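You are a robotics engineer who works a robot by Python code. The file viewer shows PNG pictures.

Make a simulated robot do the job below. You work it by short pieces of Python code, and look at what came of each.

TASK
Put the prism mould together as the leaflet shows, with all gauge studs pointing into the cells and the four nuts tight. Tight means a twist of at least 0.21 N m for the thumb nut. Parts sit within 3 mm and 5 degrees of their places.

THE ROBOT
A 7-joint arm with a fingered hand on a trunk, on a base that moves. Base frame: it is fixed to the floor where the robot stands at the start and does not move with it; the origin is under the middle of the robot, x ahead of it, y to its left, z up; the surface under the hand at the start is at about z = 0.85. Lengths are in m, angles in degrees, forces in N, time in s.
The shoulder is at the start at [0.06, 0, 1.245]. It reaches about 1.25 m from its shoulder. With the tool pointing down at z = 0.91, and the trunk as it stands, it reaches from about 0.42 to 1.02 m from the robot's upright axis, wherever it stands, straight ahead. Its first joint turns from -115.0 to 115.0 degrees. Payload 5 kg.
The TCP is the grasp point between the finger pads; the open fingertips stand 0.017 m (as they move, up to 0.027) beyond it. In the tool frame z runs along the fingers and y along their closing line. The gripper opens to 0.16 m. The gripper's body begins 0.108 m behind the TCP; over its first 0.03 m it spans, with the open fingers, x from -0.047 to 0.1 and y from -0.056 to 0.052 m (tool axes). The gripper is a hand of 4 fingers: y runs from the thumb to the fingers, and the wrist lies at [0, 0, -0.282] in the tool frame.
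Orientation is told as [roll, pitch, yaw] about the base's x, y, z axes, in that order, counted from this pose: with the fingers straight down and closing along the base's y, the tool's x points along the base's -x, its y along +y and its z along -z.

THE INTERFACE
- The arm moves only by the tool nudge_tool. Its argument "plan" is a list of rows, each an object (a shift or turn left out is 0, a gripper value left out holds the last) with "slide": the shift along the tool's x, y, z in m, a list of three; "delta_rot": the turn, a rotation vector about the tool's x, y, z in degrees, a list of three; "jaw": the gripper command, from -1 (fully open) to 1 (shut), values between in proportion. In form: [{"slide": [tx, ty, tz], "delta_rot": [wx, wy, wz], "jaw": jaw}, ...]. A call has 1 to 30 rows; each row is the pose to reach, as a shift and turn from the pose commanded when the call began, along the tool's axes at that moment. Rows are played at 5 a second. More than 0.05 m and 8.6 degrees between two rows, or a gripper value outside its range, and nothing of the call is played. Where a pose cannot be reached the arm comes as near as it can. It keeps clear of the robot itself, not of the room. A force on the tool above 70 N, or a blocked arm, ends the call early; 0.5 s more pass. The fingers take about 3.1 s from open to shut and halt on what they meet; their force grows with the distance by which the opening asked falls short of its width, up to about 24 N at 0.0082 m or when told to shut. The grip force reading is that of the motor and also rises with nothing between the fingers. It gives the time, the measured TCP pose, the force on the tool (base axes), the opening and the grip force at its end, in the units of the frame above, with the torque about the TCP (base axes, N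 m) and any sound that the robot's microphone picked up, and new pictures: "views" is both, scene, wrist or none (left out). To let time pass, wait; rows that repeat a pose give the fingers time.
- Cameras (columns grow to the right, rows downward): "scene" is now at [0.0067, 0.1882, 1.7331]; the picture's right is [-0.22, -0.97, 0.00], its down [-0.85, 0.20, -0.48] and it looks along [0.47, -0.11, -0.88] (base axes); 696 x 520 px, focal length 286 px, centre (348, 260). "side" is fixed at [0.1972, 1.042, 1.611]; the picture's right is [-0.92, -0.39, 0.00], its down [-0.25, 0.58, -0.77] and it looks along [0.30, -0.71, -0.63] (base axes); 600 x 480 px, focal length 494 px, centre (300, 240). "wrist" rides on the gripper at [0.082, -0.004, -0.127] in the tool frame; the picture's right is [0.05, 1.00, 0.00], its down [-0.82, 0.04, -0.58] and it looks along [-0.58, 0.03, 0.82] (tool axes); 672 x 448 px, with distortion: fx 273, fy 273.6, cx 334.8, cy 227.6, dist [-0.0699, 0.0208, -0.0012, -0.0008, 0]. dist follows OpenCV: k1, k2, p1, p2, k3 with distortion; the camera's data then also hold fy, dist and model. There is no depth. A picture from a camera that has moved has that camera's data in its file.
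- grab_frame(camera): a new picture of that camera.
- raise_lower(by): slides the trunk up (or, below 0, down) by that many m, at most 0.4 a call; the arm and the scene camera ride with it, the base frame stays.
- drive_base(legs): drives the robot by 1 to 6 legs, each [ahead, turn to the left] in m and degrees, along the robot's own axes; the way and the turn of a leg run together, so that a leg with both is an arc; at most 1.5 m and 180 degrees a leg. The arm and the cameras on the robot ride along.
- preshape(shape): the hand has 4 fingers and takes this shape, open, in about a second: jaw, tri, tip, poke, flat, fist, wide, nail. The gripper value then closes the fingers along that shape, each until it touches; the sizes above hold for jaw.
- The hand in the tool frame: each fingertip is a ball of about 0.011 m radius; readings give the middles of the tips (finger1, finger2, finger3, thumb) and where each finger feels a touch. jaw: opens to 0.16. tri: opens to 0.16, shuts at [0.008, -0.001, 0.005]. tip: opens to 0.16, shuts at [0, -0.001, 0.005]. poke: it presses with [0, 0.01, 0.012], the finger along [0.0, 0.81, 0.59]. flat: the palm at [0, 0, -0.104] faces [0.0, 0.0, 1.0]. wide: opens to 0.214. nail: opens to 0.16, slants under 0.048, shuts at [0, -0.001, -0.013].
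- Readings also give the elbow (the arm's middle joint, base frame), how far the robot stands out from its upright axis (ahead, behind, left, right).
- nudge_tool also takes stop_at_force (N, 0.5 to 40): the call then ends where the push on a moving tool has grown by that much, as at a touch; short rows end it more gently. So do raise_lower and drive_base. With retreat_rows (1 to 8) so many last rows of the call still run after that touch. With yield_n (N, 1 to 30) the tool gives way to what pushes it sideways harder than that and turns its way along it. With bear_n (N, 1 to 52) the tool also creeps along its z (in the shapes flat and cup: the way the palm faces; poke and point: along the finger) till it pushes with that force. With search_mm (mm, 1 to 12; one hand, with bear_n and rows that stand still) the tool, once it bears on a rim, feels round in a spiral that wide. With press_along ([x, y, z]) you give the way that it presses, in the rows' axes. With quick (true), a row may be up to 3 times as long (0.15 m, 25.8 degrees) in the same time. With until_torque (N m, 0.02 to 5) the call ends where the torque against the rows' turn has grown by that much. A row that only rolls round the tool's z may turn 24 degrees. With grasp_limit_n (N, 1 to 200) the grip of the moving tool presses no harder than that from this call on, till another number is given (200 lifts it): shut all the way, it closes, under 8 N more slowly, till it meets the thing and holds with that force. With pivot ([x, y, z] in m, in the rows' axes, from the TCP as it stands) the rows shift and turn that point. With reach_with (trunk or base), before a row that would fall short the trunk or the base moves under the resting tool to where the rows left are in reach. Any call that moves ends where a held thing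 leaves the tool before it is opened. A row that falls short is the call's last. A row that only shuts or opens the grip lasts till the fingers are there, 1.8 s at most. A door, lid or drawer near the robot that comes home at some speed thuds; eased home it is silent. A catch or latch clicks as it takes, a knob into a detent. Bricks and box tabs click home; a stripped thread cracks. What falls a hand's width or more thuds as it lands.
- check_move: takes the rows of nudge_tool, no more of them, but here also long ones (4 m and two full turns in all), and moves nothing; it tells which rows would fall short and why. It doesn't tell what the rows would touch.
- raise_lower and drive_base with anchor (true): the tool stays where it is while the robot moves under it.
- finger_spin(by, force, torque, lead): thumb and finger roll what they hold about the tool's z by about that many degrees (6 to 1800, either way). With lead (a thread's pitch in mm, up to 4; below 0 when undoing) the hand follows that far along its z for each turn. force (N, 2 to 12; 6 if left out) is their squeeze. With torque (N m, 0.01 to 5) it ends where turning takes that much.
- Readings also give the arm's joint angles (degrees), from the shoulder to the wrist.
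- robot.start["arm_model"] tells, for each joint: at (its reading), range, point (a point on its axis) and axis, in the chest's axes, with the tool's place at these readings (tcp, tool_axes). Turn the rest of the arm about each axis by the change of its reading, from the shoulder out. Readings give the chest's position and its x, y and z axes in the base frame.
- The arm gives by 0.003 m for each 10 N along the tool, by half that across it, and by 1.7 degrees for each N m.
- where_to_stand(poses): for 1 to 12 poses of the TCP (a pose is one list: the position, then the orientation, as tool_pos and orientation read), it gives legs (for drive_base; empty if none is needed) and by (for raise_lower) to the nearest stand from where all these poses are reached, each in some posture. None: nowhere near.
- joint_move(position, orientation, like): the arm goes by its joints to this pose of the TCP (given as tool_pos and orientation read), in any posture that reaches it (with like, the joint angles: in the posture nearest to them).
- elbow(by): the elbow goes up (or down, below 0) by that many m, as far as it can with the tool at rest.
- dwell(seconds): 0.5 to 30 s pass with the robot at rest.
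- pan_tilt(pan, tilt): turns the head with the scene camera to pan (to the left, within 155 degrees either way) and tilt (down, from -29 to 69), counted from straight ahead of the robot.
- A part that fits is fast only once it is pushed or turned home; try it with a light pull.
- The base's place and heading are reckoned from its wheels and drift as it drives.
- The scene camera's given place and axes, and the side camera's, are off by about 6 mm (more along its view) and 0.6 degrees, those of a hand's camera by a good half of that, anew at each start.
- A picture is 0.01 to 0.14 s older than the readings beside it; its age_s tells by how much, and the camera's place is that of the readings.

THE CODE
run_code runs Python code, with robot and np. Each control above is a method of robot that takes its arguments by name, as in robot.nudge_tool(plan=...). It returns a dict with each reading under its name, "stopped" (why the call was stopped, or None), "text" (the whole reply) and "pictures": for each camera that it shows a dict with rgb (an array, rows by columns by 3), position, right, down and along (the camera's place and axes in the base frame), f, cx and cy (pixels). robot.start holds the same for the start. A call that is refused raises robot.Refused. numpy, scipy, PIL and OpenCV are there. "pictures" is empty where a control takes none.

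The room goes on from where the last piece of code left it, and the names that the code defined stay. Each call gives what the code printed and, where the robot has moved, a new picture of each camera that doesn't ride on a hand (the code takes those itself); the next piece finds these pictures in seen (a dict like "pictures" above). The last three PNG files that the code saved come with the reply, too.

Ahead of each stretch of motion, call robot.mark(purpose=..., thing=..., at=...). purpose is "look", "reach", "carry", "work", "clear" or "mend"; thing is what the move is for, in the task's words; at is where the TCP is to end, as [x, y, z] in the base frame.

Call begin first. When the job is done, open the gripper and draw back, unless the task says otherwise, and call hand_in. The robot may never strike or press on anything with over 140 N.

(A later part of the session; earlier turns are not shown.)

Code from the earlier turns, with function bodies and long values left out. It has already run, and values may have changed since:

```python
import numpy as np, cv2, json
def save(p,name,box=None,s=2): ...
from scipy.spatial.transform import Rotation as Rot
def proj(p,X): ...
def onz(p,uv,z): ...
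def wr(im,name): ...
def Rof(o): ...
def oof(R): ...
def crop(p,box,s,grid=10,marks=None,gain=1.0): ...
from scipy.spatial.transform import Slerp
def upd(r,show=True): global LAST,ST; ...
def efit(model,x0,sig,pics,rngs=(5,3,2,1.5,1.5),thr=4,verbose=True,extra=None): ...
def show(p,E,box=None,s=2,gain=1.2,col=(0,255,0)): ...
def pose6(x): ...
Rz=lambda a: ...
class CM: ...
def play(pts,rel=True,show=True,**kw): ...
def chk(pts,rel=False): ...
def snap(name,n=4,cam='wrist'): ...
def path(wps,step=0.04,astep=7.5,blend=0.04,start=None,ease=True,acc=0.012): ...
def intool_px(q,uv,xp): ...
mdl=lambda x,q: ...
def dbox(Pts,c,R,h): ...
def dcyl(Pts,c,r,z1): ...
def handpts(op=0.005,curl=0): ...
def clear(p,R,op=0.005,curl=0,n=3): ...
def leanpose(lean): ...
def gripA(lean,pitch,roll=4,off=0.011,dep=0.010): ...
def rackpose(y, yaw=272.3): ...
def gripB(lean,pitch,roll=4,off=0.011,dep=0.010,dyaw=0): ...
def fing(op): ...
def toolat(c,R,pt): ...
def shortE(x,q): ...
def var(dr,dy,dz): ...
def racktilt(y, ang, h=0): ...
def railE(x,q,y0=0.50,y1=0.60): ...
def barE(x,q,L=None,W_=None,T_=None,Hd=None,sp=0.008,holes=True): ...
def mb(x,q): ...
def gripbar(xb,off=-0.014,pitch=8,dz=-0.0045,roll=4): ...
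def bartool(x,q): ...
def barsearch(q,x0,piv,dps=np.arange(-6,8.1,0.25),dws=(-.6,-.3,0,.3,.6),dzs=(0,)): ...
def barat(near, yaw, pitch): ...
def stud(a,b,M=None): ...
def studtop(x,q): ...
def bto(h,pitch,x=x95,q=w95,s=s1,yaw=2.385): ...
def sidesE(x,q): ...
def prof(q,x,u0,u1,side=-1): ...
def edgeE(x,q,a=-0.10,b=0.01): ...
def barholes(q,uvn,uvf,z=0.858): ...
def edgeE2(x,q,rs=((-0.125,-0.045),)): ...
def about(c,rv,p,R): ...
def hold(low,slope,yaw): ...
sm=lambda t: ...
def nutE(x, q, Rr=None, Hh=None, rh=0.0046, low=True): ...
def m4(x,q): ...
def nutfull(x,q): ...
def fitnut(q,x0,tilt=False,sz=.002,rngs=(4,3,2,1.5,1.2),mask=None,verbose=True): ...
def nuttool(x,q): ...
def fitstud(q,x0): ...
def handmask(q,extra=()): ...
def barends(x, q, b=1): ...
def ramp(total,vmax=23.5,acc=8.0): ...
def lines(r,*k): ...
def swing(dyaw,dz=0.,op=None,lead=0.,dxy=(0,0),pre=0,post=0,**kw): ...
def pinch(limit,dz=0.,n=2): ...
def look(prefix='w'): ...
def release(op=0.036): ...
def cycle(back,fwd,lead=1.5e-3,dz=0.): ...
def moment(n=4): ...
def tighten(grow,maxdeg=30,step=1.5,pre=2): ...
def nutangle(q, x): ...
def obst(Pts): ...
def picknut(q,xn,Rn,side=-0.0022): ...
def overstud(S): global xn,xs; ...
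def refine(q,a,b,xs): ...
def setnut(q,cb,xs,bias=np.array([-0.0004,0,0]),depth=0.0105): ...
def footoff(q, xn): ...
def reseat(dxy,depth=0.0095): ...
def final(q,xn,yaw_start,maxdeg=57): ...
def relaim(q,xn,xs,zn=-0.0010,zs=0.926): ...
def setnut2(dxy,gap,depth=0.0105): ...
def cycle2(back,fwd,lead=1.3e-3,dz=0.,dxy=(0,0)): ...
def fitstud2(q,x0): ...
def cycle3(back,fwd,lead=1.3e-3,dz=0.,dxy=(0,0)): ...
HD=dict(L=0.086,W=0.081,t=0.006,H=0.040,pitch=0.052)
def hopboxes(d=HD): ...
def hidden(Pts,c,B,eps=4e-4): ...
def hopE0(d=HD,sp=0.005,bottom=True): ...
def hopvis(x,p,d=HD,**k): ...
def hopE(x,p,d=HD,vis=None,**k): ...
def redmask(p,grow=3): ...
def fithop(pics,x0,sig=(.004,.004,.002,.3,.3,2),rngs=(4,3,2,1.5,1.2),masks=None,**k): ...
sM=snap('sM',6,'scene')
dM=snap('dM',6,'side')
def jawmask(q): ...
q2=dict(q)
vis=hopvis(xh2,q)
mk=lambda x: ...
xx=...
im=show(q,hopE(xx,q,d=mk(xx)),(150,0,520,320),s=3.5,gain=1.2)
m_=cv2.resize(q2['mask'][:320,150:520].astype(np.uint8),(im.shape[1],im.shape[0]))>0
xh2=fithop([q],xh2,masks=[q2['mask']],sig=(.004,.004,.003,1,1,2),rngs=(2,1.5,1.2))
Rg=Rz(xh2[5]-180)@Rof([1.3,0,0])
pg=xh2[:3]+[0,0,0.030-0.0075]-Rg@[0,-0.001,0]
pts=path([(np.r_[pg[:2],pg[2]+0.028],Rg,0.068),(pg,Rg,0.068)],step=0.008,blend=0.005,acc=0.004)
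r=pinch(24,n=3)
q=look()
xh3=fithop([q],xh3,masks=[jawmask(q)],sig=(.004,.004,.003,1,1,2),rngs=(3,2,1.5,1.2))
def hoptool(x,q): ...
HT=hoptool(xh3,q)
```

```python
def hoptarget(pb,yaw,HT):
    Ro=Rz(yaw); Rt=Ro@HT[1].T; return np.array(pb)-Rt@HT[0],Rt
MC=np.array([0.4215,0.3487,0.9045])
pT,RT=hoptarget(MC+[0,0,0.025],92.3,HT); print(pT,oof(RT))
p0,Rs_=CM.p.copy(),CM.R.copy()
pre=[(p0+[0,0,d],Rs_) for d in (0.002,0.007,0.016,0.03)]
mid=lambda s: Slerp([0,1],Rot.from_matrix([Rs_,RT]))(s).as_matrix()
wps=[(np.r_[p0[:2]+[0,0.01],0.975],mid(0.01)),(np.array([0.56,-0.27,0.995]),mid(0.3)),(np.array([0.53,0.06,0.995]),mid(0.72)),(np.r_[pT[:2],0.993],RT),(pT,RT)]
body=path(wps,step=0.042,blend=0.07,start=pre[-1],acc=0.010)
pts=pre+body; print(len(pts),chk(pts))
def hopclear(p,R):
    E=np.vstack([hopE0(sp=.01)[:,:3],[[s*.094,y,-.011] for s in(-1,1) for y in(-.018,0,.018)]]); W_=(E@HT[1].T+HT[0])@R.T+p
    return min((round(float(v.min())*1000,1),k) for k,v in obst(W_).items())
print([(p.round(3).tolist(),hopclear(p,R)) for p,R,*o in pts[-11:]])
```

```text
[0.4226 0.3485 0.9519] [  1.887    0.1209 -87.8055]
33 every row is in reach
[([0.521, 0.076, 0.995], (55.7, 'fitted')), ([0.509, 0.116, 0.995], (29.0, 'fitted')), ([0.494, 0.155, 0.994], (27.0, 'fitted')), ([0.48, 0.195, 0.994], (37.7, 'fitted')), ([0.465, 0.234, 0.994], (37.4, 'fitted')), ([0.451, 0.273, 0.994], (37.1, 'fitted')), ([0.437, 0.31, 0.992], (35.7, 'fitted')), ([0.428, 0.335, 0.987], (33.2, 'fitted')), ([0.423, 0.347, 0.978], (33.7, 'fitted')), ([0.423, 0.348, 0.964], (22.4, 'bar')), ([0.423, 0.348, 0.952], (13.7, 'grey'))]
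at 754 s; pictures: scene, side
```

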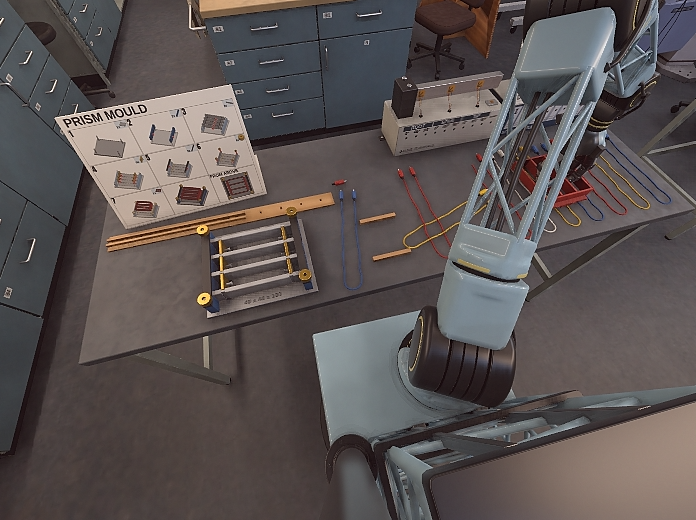

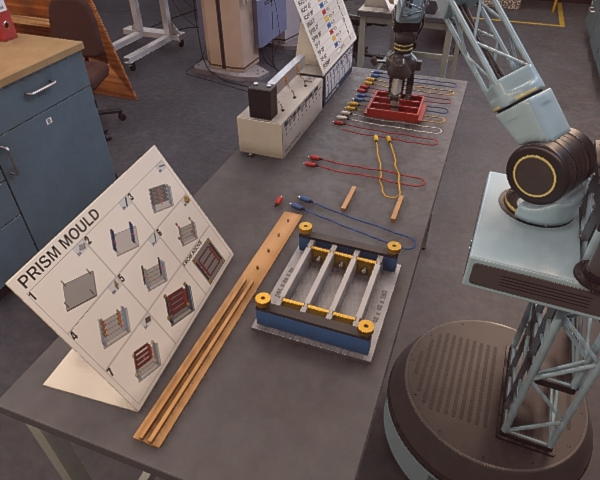

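```python
robot.mark(purpose='carry',thing='hopper',at=(pT-[0,0,0.025]).round(3).tolist())
r=play(pre,rel=False); print(lines(r,'touch'))
def hopin(q,HT,**k):
    x0=np.r_[q['tcp']+q['Rt']@HT[0],Rot.from_matrix(q['Rt']@HT[1]).as_euler('xyz',degrees=True)]
    return fithop([q],x0,masks=[jawmask(q)],sig=(.002,.002,.002,1,1,1),rngs=(3,2,1.5,1.2),**k)
q=look(); xh4=hopin(q,HT); HT2=hoptool(xh4,q)
ok=not r['stopped'] and r['opening']>0.05 and np.linalg.norm(HT2[0]-HT[0])<0.003 and abs(xh4[3:5]).max()<3
if ok:
    HT=HT2; pT,RT=hoptarget(MC+[0,0,0.025],92.3,HT); print(pT,oof(RT))
    wps[-2]=(np.r_[pT[:2],0.993],RT); wps[-1]=(pT,RT)
    body=path(wps,step=0.042,blend=0.07,start=pre[-1],acc=0.010); print(len(body))
    r=play((body+[body[-1]])[:30],rel=False); print(lines(r,'touch','joint a'))
    q=look(); xh4=hopin(q,HT); HT=hoptool(xh4,q)
save(q,'a.png',s=2)
```

```text
t 755.9 pos [0.517, -0.5786, 0.9142] ori [1.2, 0.0, -175.9] F [-0.3, 0.2, -2.9] M [0.03, 0.02, 0.0] open 0.0533 grip 24.0 stopped None
['touch: [[0.0305, 0.0288, 0.0056], [-0.0001, 0.0288, 0.0053], [-0.0306, 0.0288, 0.0058], [-0.0003, -0.0292, 0.0033]]']
fit [ 0.5184 -0.578   0.8919  0.6796  0.199   4.345 ] 
 sd [0.     0.     0.     0.0527 0.0366 0.023 ] n 319 med 0.19 inl 0.96
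hopper top centre in tool [ 0.4 -0.8 -7.7] tilt [0.68 0.2 ]
[0.4225 0.3484 0.9518] [  1.8916   0.1416 -87.8128]
29
t 759.4 pos [0.546, -0.1116, 0.9944] ori [1.8, -0.1, -131.0] F [-1.1, 0.0, -0.2] M [0.01, 0.02, 0.0] open 0.0241 grip 0.0 stopped stopped in row 16: the held thing left the tool; the commanded pose is now the measured one
  >> heard: thud
['joint angles: [-15.3, 9.6, -30.1, 122.7, 5.4, 47.6, 23.0]']
fit [ 0.5445 -0.1114  0.9729 -1.8348 -0.4448 48.4558] 
 sd [0.0001 0.0001 0.0002 0.1588 0.1447 0.1082] n 42 med 0.38 inl 0.6
hopper top centre in tool [-0.6 -2.4 -7.7] tilt [-1.83 -0.44]
at 760 s; pictures: scene, side, a.png
```

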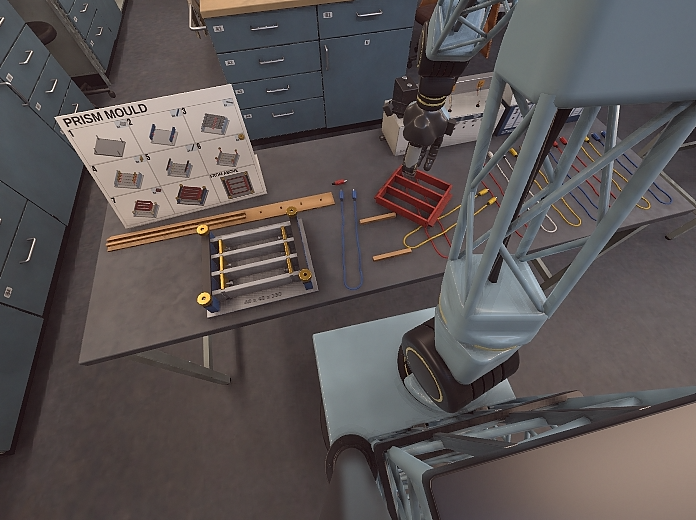

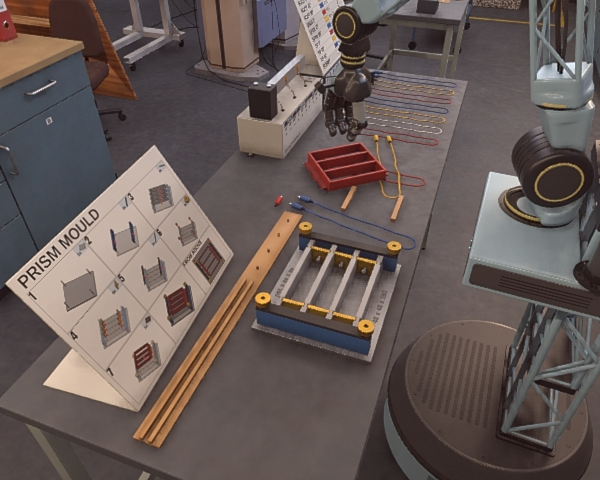

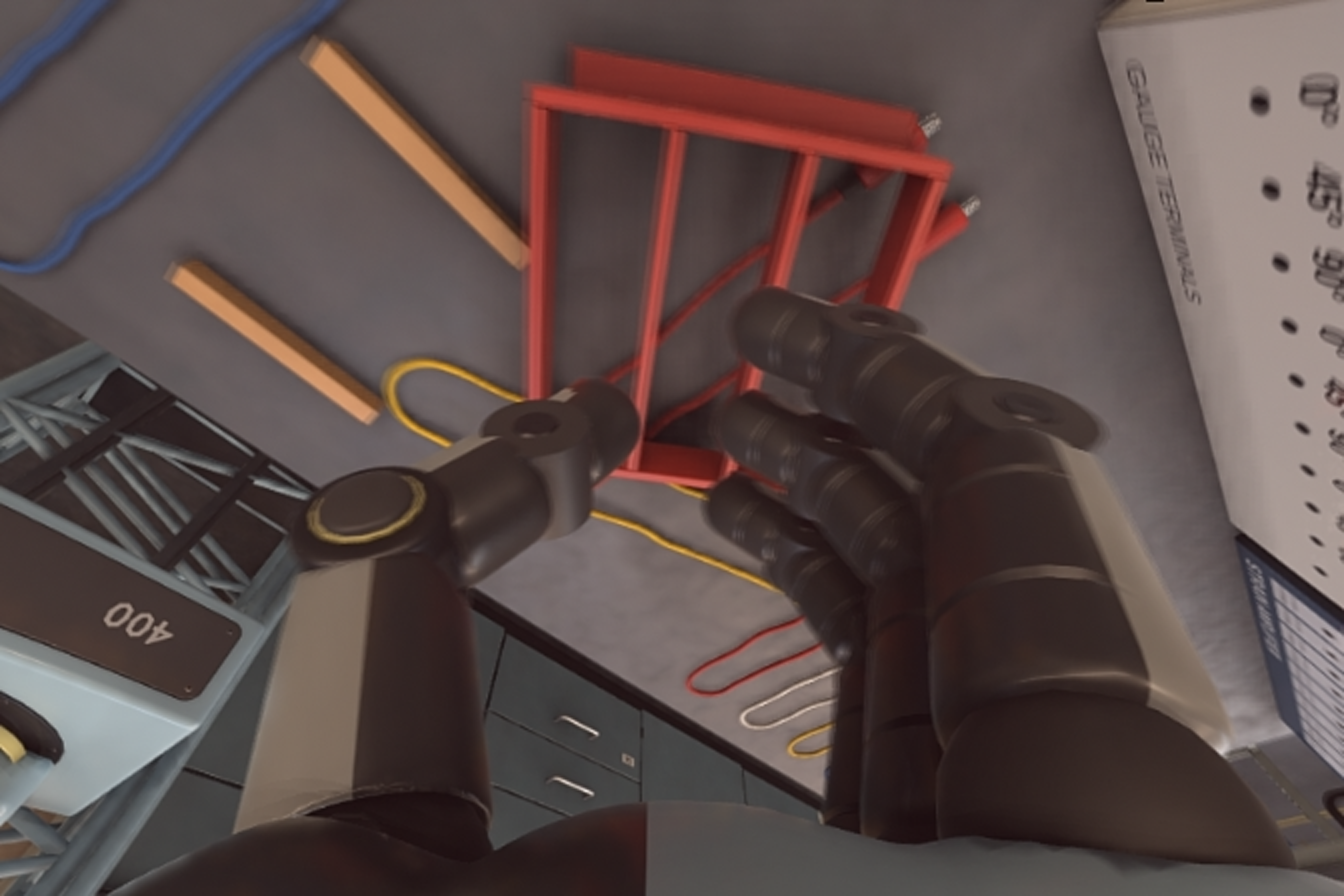

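```python
print(LAST['text'])
q=look(); s_=snap('sH',4,'scene'); d_=snap('dH',4,'side')
c4=onz(q,np.array([[263,42],[475,81]],float),0.891); print(c4,np.linalg.norm(c4[0]-c4[1]))
e=c4[1]-c4[0]; e/=np.linalg.norm(e); ax=np.array([-e[1],e[0],0]); ax*=np.sign(ax@q['Rt'][:,0]); ctr=c4.mean(0)-ax*0.086
x0=np.r_[ctr[:2],0.861,0,0,np.degrees(np.arctan2(ax[1],ax[0]))]; print(x0)
xh=fithop([q],x0,masks=[jawmask(q)],sig=(.004,.004,.003,2,2,2),rngs=(6,4,3,2,1.5,1.2))
wr(show(q,hopE(xh,q),(200,0,520,270),s=4,gain=1.2),'b.png'); save(q,'a.png',s=2)
wr(np.vstack([np.hstack([crop(p,(325,140,515,300),3,gain=1.2,grid=0) for p in (sM,s_)]),np.hstack([crop(p,(250,110,440,240),3,gain=1.2,grid=0) for p in (dM,d_)])]),'c.png')
```

```text
clock: 759.4
tool_pos: [0.546, -0.1116, 0.9944]
orientation: [1.8, -0.1, -131.0]
wrist_force: [-1.1, 0.0, -0.2]
moment: [0.01, 0.02, 0.0]
opening: 0.0241
gripper_force: 0.0
shape: jaw
fingertips: [[0.0293, 0.0244, 0.0062], [0.0007, 0.0231, 0.0063], [-0.0304, 0.0226, 0.0064], [0.0002, -0.0213, 0.0035]]
joint angles: [-15.3, 9.6, -30.1, 122.7, 5.4, 47.6, 23.0]
elbow: [0.1819, 0.0103, 1.5441]
joints allow a turn about the tool's z of: [90.0, -200.0]
trunk travel left (down, up): [-0.414, 0.576]
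robot x, y, heading: [0.0001, 0.0052, 0.0]
stands out: [0.629, 0.31, 0.35, 0.35]
chest position: [-0.0002, 0.0006, 1.0587]
chest axes: [[1.0, -0.0002, 0.0002], [0.0002, 1.0, 0.0001], [-0.0002, -0.0001, 1.0]]
head pan, tilt: [-13.0, 61.1]
heard: thud
stopped in row 16: the held thing left the tool; the commanded pose is now the measured one
[[ 0.5579 -0.0173  0.891 ]
 [ 0.6696 -0.1363  0.891 ]] 0.16325884532699905
[ 0.5511 -0.1357  0.861   0.      0.     43.1931]
fit [ 0.5524 -0.136   0.8624 -2.0428  0.1417 43.5453] 
 sd [0.0001 0.0001 0.0002 0.1244 0.1359 0.0525] n 268 med 0.19 inl 0.88
at 760 s; pictures: b.png, a.png, c.png
```

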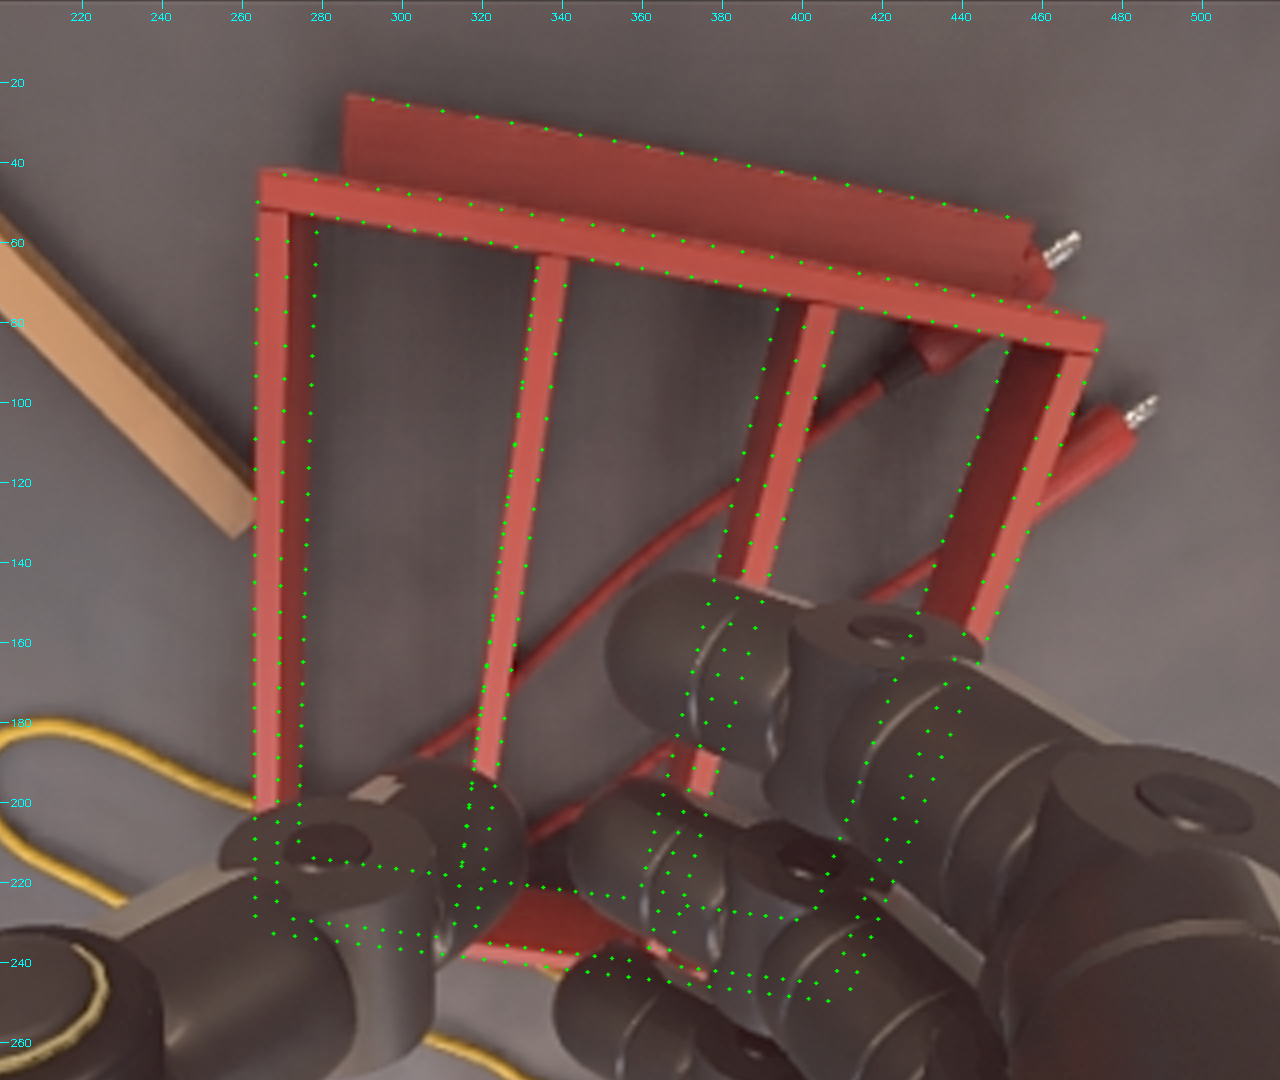

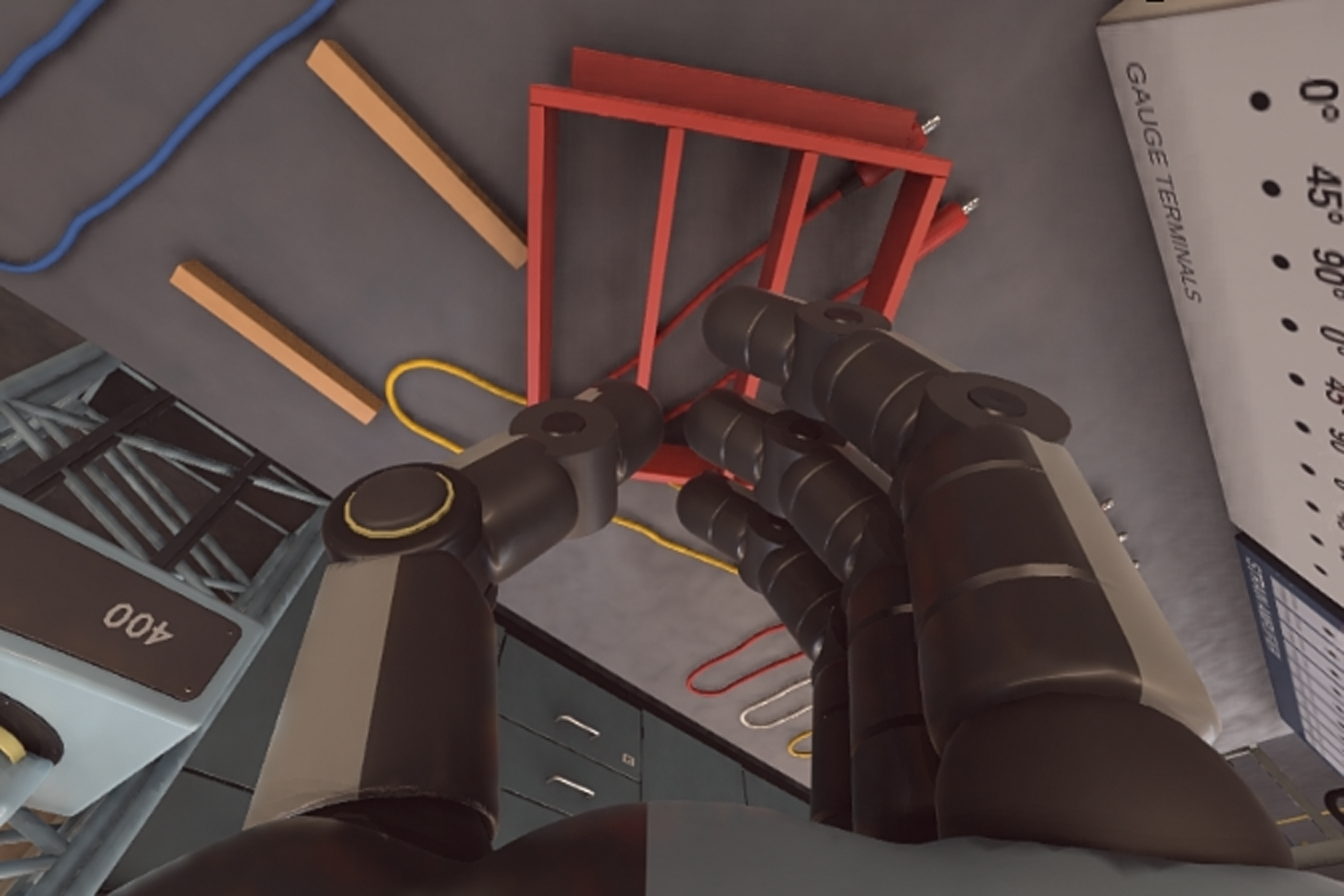

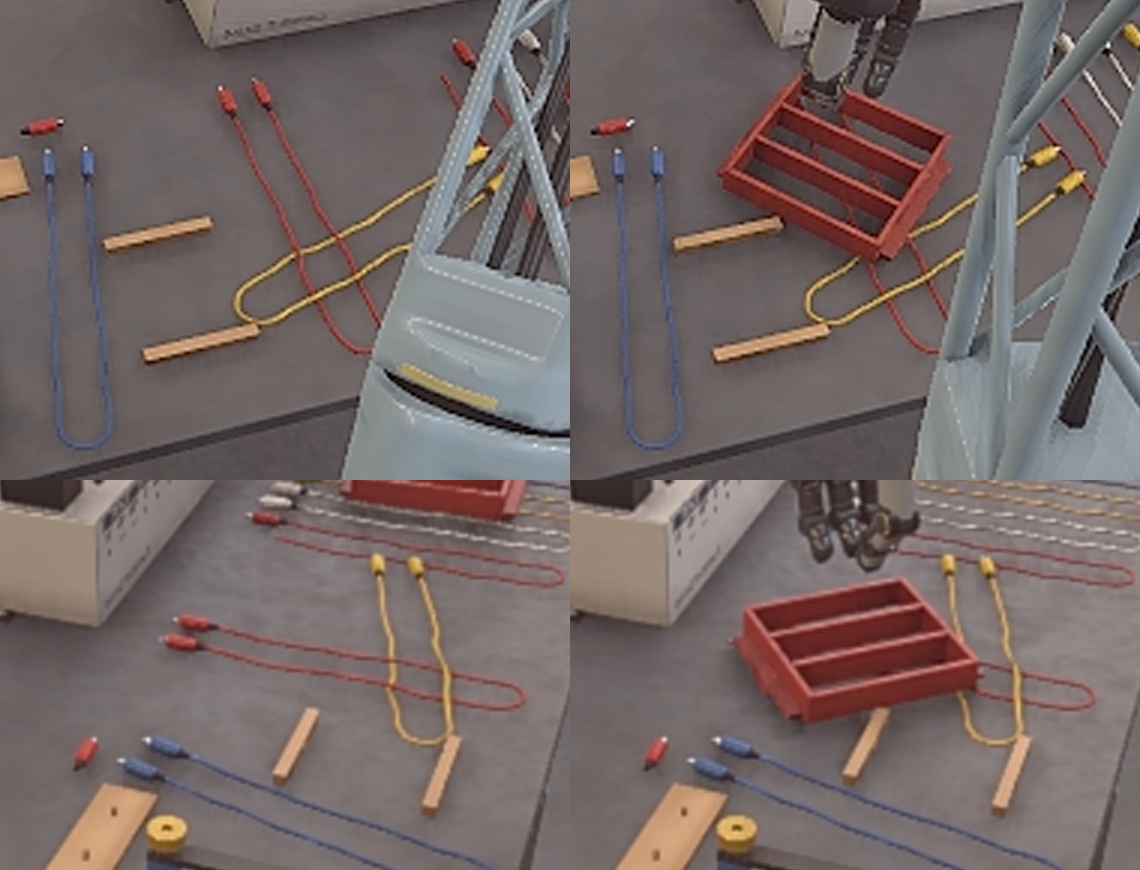

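```python
HT=HT2
def hopgrip(x,depth=0.0115):
    po,Ro=pose6(x); Rt=Ro@HT2[1].T; return po+Ro@[0,0,0.030]-Rt@[0,-0.0009,-depth],Rt
pg,Rg=hopgrip(xh); print(pg,oof(Rg))
robot.mark(purpose='mend',thing='hopper',at=pg.round(3).tolist())
ph=pg-Rg[:,2]*0.05
pts=path([(ph+[0,0,0.02],Rg,0.068),(ph,Rg,0.068)],step=0.02,blend=0.02,acc=0.008,start=(CM.p,CM.R))
r=play(pts+[pts[-1]],rel=False)
q=look(); xh2=fithop([q],xh,masks=[jawmask(q)],sig=(.004,.004,.003,2,2,2),rngs=(5,3,2,1.5,1.2)); hoptool(xh2,q); print(q['tips'])
wr(show(q,hopE(xh2,q),s=2,gain=1.2),'b.png')
```

```text
[ 0.5529 -0.1364  0.8809] [   3.9347    0.0039 -136.5624]
t 761.8 pos [0.5499, -0.1334, 0.9319] ori [3.7, -0.1, -136.9] F [0.4, -0.5, -0.5] M [-0.04, 0.01, 0.02] open 0.0667 grip 0.0 stopped None
fit [ 0.5515 -0.1368  0.8622 -2.2547  0.5122 43.4857] 
 sd [0.     0.     0.0001 0.0734 0.0567 0.0282] n 393 med 0.19 inl 0.9
hopper top centre in tool [-0.2 -1.9 40.3] tilt [-2.25  0.51]
[[ 0.0298  0.0441  0.0055]
 [ 0.0001  0.0435  0.0061]
 [-0.0295  0.0434  0.0073]
 [-0.0003 -0.0462  0.0042]]
at 762 s; pictures: scene, side, b.png
```

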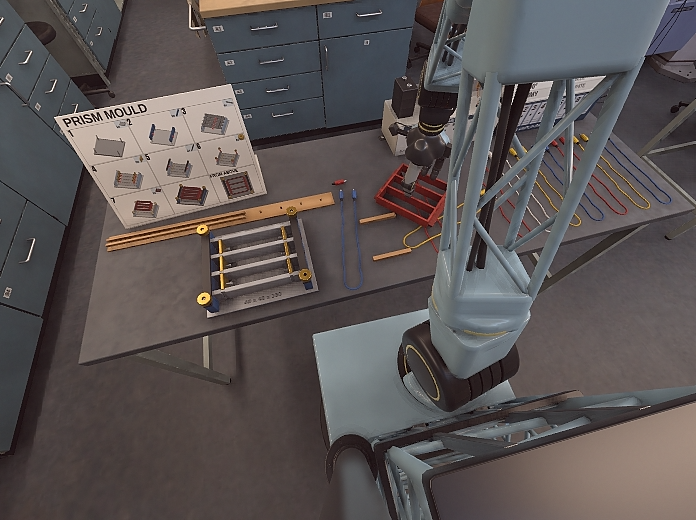

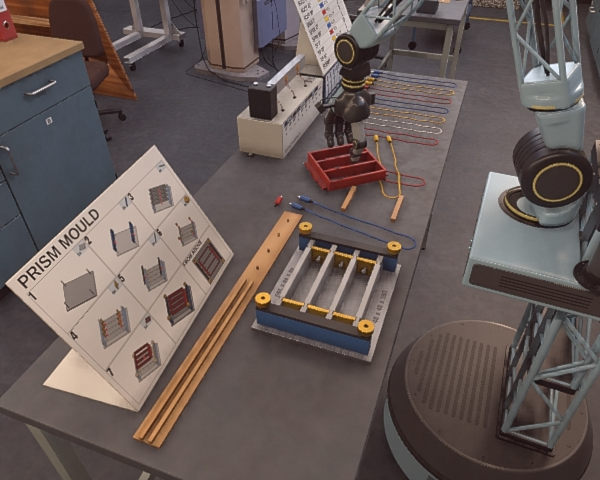

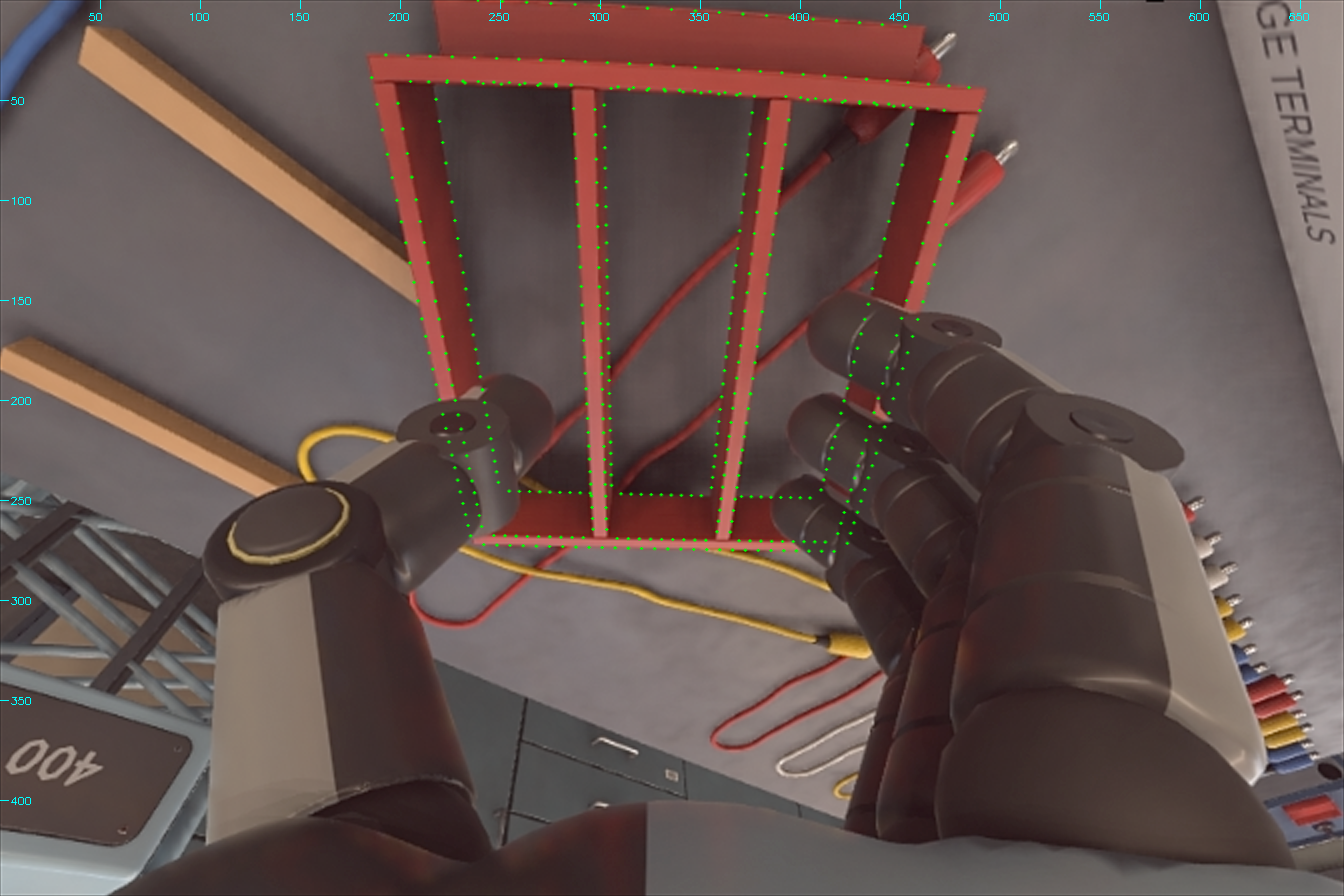

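```python
pg,Rg=hopgrip(xh2); print(pg,oof(Rg))
pts=path([(pg-Rg[:,2]*0.03,Rg,0.068),(pg,Rg,0.068)],step=0.008,blend=0.005,acc=0.004)
r=play(pts+[pts[-1]],stop_at_force=5); print(lines(r,'touch')); assert not r['stopped']
q=look(); xh3=fithop([q],xh2,masks=[jawmask(q)],sig=(.004,.004,.003,1,1,2),rngs=(3,2,1.5,1.2)); H_=hoptool(xh3,q)
T_=H_[0]+H_[1]@[0,0,.03]; assert abs(T_[0])<0.003 and abs(T_[1]+.001)<0.002 and -0.015<T_[2]<-0.009
r=pinch(22,n=2); print(lines(r,'touch','fingertips','mean force'))
q=look(); xh3=fithop([q],xh3,masks=[jawmask(q)],sig=(.004,.004,.003,1,1,2),rngs=(3,2,1.5,1.2)); HT=hoptool(xh3,q); save(q,'a.png',s=2)
```

```text
[ 0.552  -0.137   0.8807] [   4.1473   -0.3663 -136.6215]
t 764.6 pos [0.5518, -0.1355, 0.8794] ori [4.4, -0.3, -136.9] F [0.4, -0.9, -0.2] M [-0.02, 0.0, -0.02] open 0.0667 grip 0.0 stopped None
[]
fit [ 0.5514 -0.1353  0.8623 -2.2439  0.4575 43.4029] 
 sd [0.     0.     0.     0.0492 0.0355 0.0221] n 338 med 0.18 inl 0.93
hopper top centre in tool [  0.3  -0.6 -11.6] tilt [-2.24  0.46]
t 766.0 pos [0.5514, -0.1359, 0.8796] ori [4.5, -0.4, -136.9] F [-0.7, 0.7, -1.0] M [-0.01, 0.02, 0.01] open 0.0529 grip 21.9 stopped None
['mean force: [0.1, -0.05, 0.1]', 'fingertips: [[0.0299, 0.0374, 0.0055], [-0.0006, 0.037, 0.0073], [-0.0301, 0.0371, 0.0067], [-0.0003, -0.0388, 0.0038]]', 'touch: [[0.0304, 0.0289, 0.0061], [0.0, 0.0288, 0.0064], [-0.029, 0.0292, 0.0063], [-0.0002, -0.029, 0.0043]]']
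fit [ 0.553  -0.1359  0.8617 -2.1769  0.2787 43.2835] 
 sd [0.     0.     0.     0.0506 0.0364 0.0228] n 312 med 0.18 inl 0.96
hopper top centre in tool [  0.1  -0.6 -12.4] tilt [-2.18  0.28]
at 766 s; pictures: scene, side, a.png
```

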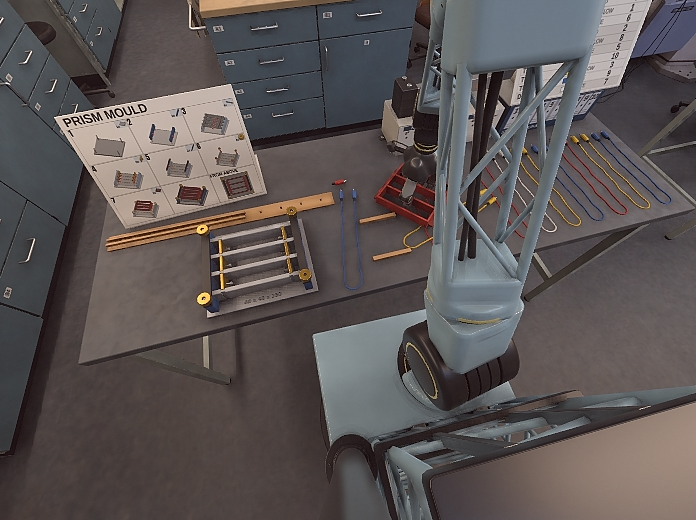

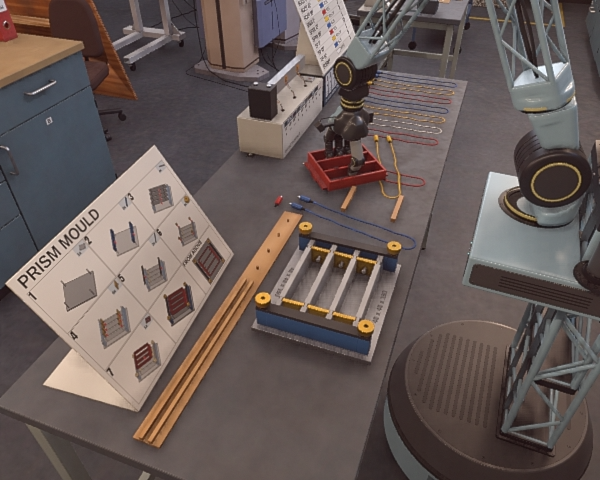

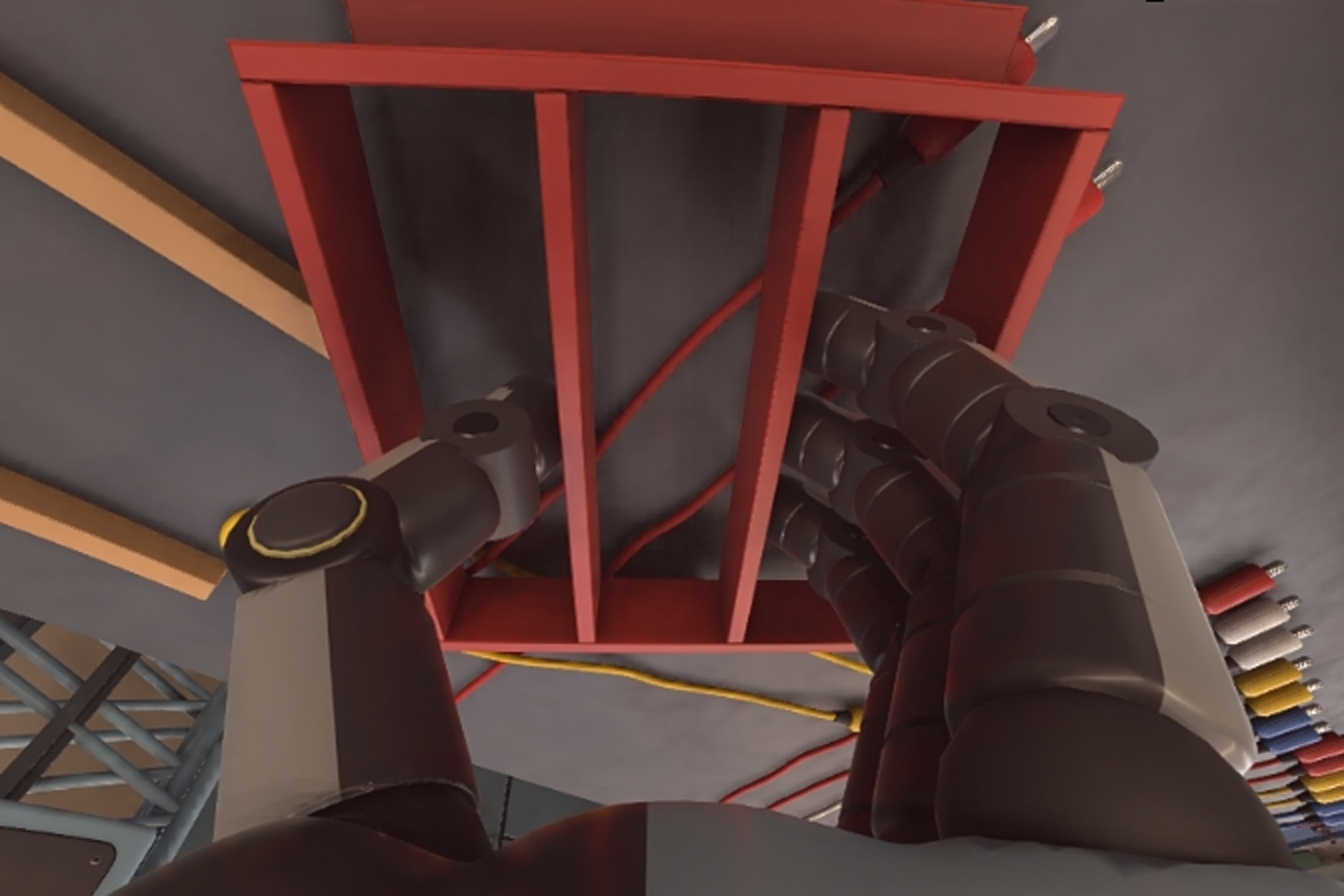

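```python
pT,RT=hoptarget(MC+[0,0,0.025],92.3,HT); print(pT,oof(RT))
p0,Rs_=CM.p.copy(),CM.R.copy(); Rl=hoptarget(MC,xh3[5]+4,HT)[1]; Rm_=hoptarget(MC,66,HT)[1]
pm=np.array([0.505,0.01,0.945])
pre=[(p0+[0,0,d],Rs_) for d in (0.002,0.007,0.015)]
leg1=pre+path([(p0+[-0.002,0.008,0.038],Rl),(pm,Rm_)],step=0.03,blend=0.03,start=pre[-1],acc=0.009)
leg2=path([(np.array([0.475,0.11,0.982]),hoptarget(MC,77,HT)[1]),(np.r_[pT[:2]+[0.002,-0.008],0.984],RT),(pT,RT)],step=0.03,blend=0.035,start=(pm,Rm_),acc=0.009)
print(len(leg1),len(leg2),chk(leg1+leg2)); print([(p.round(3).tolist(),hopclear(p,R)) for p,R,*o in leg1[3:]+leg2])
assert 'every row' in chk(leg1+leg2) and min(hopclear(p,R)[0] for p,R,*o in leg1[3:]+leg2[:-1])>14
robot.mark(purpose='carry',thing='hopper',at=(pT-[0,0,0.025]).round(3).tolist())
r=play(leg1,rel=False); print(lines(r,'touch'))
q=look(); xh4=hopin(q,HT); HT3=hoptool(xh4,q); print((HT3[0]-HT[0]).round(4)); save(q,'a.png',s=2)
```

```text
[0.4226 0.3486 0.9471] [  2.2067  -0.0822 -87.8397]
12 17 every row is in reach
[([0.551, -0.133, 0.902], (21.8, 'table')), ([0.549, -0.128, 0.912], (31.6, 'table')), ([0.545, -0.114, 0.919], (39.7, 'table')), ([0.537, -0.09, 0.925], (45.4, 'table')), ([0.529, -0.064, 0.93], (50.6, 'table')), ([0.52, -0.038, 0.935], (55.9, 'table')), ([0.513, -0.014, 0.94], (60.7, 'table')), ([0.507, 0.003, 0.944], (63.9, 'table')), ([0.505, 0.01, 0.945], (65.4, 'table')), ([0.503, 0.017, 0.948], (68.1, 'table')), ([0.498, 0.033, 0.954], (73.9, 'table')), ([0.491, 0.057, 0.962], (60.8, 'bar')), ([0.483, 0.082, 0.972], (50.4, 'fitted')), ([0.476, 0.109, 0.979], (30.4, 'fitted')), ([0.469, 0.136, 0.982], (21.5, 'fitted')), ([0.463, 0.164, 0.982], (29.1, 'fitted')), ([0.457, 0.191, 0.983], (31.1, 'fitted')), ([0.451, 0.219, 0.983], (31.3, 'fitted')),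 ([0.445, 0.247, 0.983], (31.6, 'fitted')), ([0.439, 0.274, 0.983], (31.8, 'fitted')), ([0.433, 0.302, 0.984], (32.0, 'fitted')), ([0.428, 0.323, 0.982], (31.0, 'fitted')), ([0.426, 0.336, 0.978], (30.1, 'fitted')), ([0.424, 0.344, 0.969], (28.0, 'fitted')), ([0.423, 0.347, 0.955], (18.8, 'bar')), ([0.423, 0.349, 0.947], (13.7, 'grey'))]
t 768.8 pos [0.5047, 0.01, 0.9441] ori [2.1, 0.0, -114.0] F [-0.1, 0.0, -1.5] M [-0.03, 0.03, 0.01] open 0.0529 grip 22.8 stopped None
['touch: [[0.0296, 0.0293, 0.0056], [-0.0004, 0.0289, 0.0057], [-0.0301, 0.0283, 0.0063], [0.0007, -0.0288, 0.0037]]']
fit [ 0.5046  0.0108  0.9256  0.3489 -0.2761 66.2158] 
 sd [0.     0.     0.     0.0508 0.0359 0.0223] n 313 med 0.18 inl 0.93
hopper top centre in tool [  0.2  -0.5 -12.2] tilt [ 0.35 -0.28]
[ 0.0002 -0.0001  0.0002]
at 769 s; pictures: scene, side, a.png
```

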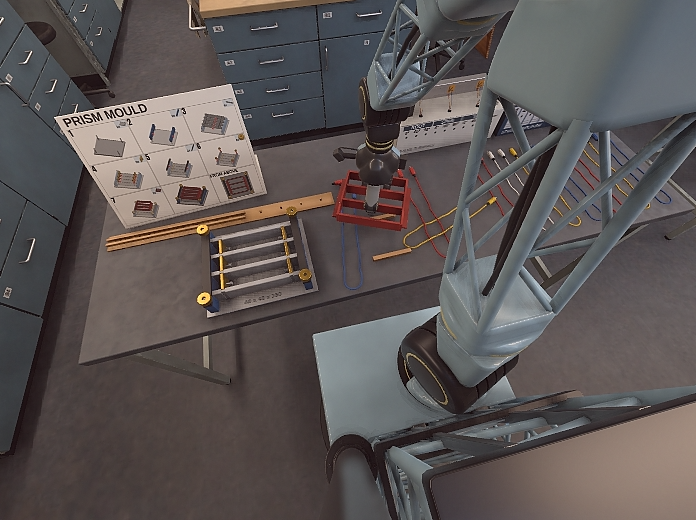

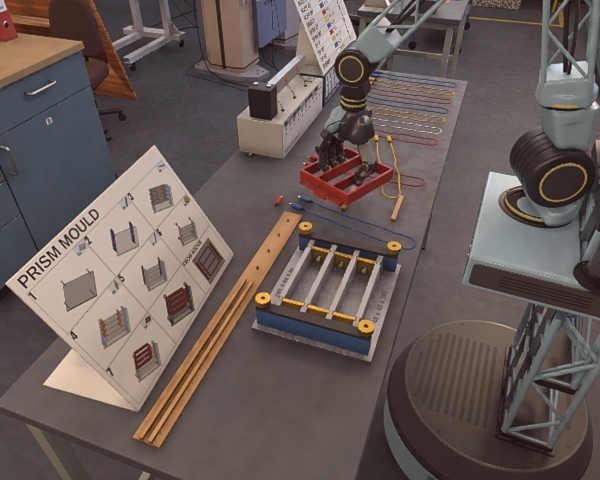

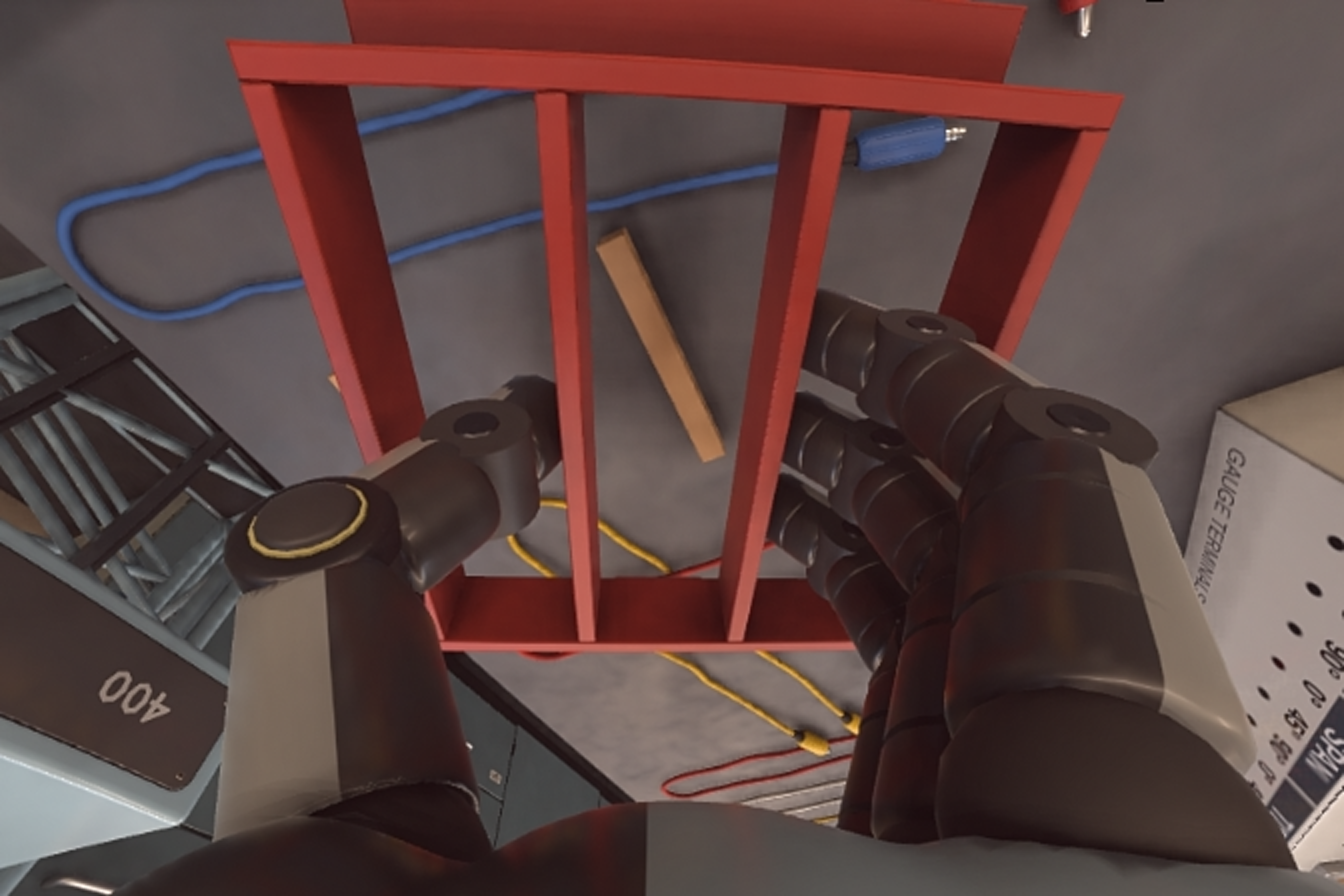

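```python
r=play(leg2+[leg2[-1]],rel=False); print(lines(r,'touch','joint a'))
q=look(); xh4=hopin(q,HT3); HT=hoptool(xh4,q); print((HT3[0]-HT[0]).round(4),CM.p,q['tcp']); save(q,'a.png',s=2)
```

```text
t 772.6 pos [0.4216, 0.3477, 0.9477] ori [2.4, -0.2, -87.9] F [0.3, 0.1, -2.6] M [-0.03, -0.05, 0.01] open 0.0526 grip 22.0 stopped None
['touch: [[0.0301, 0.0284, 0.0061], [0.0002, 0.0292, 0.0062], [-0.0301, 0.0289, 0.006], [0.0007, -0.0287, 0.0044]]', 'joint angles: [-28.2, 13.0, 18.5, 124.7, -8.8, 41.8, 50.5]']
fit [ 0.4225  0.3476  0.93    0.0628 -0.0275 92.2332] 
 sd [0.     0.     0.     0.0515 0.0384 0.0228] n 311 med 0.2 inl 0.89
hopper top centre in tool [  0.1  -0.6 -12.2] tilt [ 0.06 -0.03]
[ 0.      0.     -0.0001] [0.422  0.3483 0.9474] [0.4237 0.3475 0.9478]
at 773 s; pictures: scene, side, a.png
```

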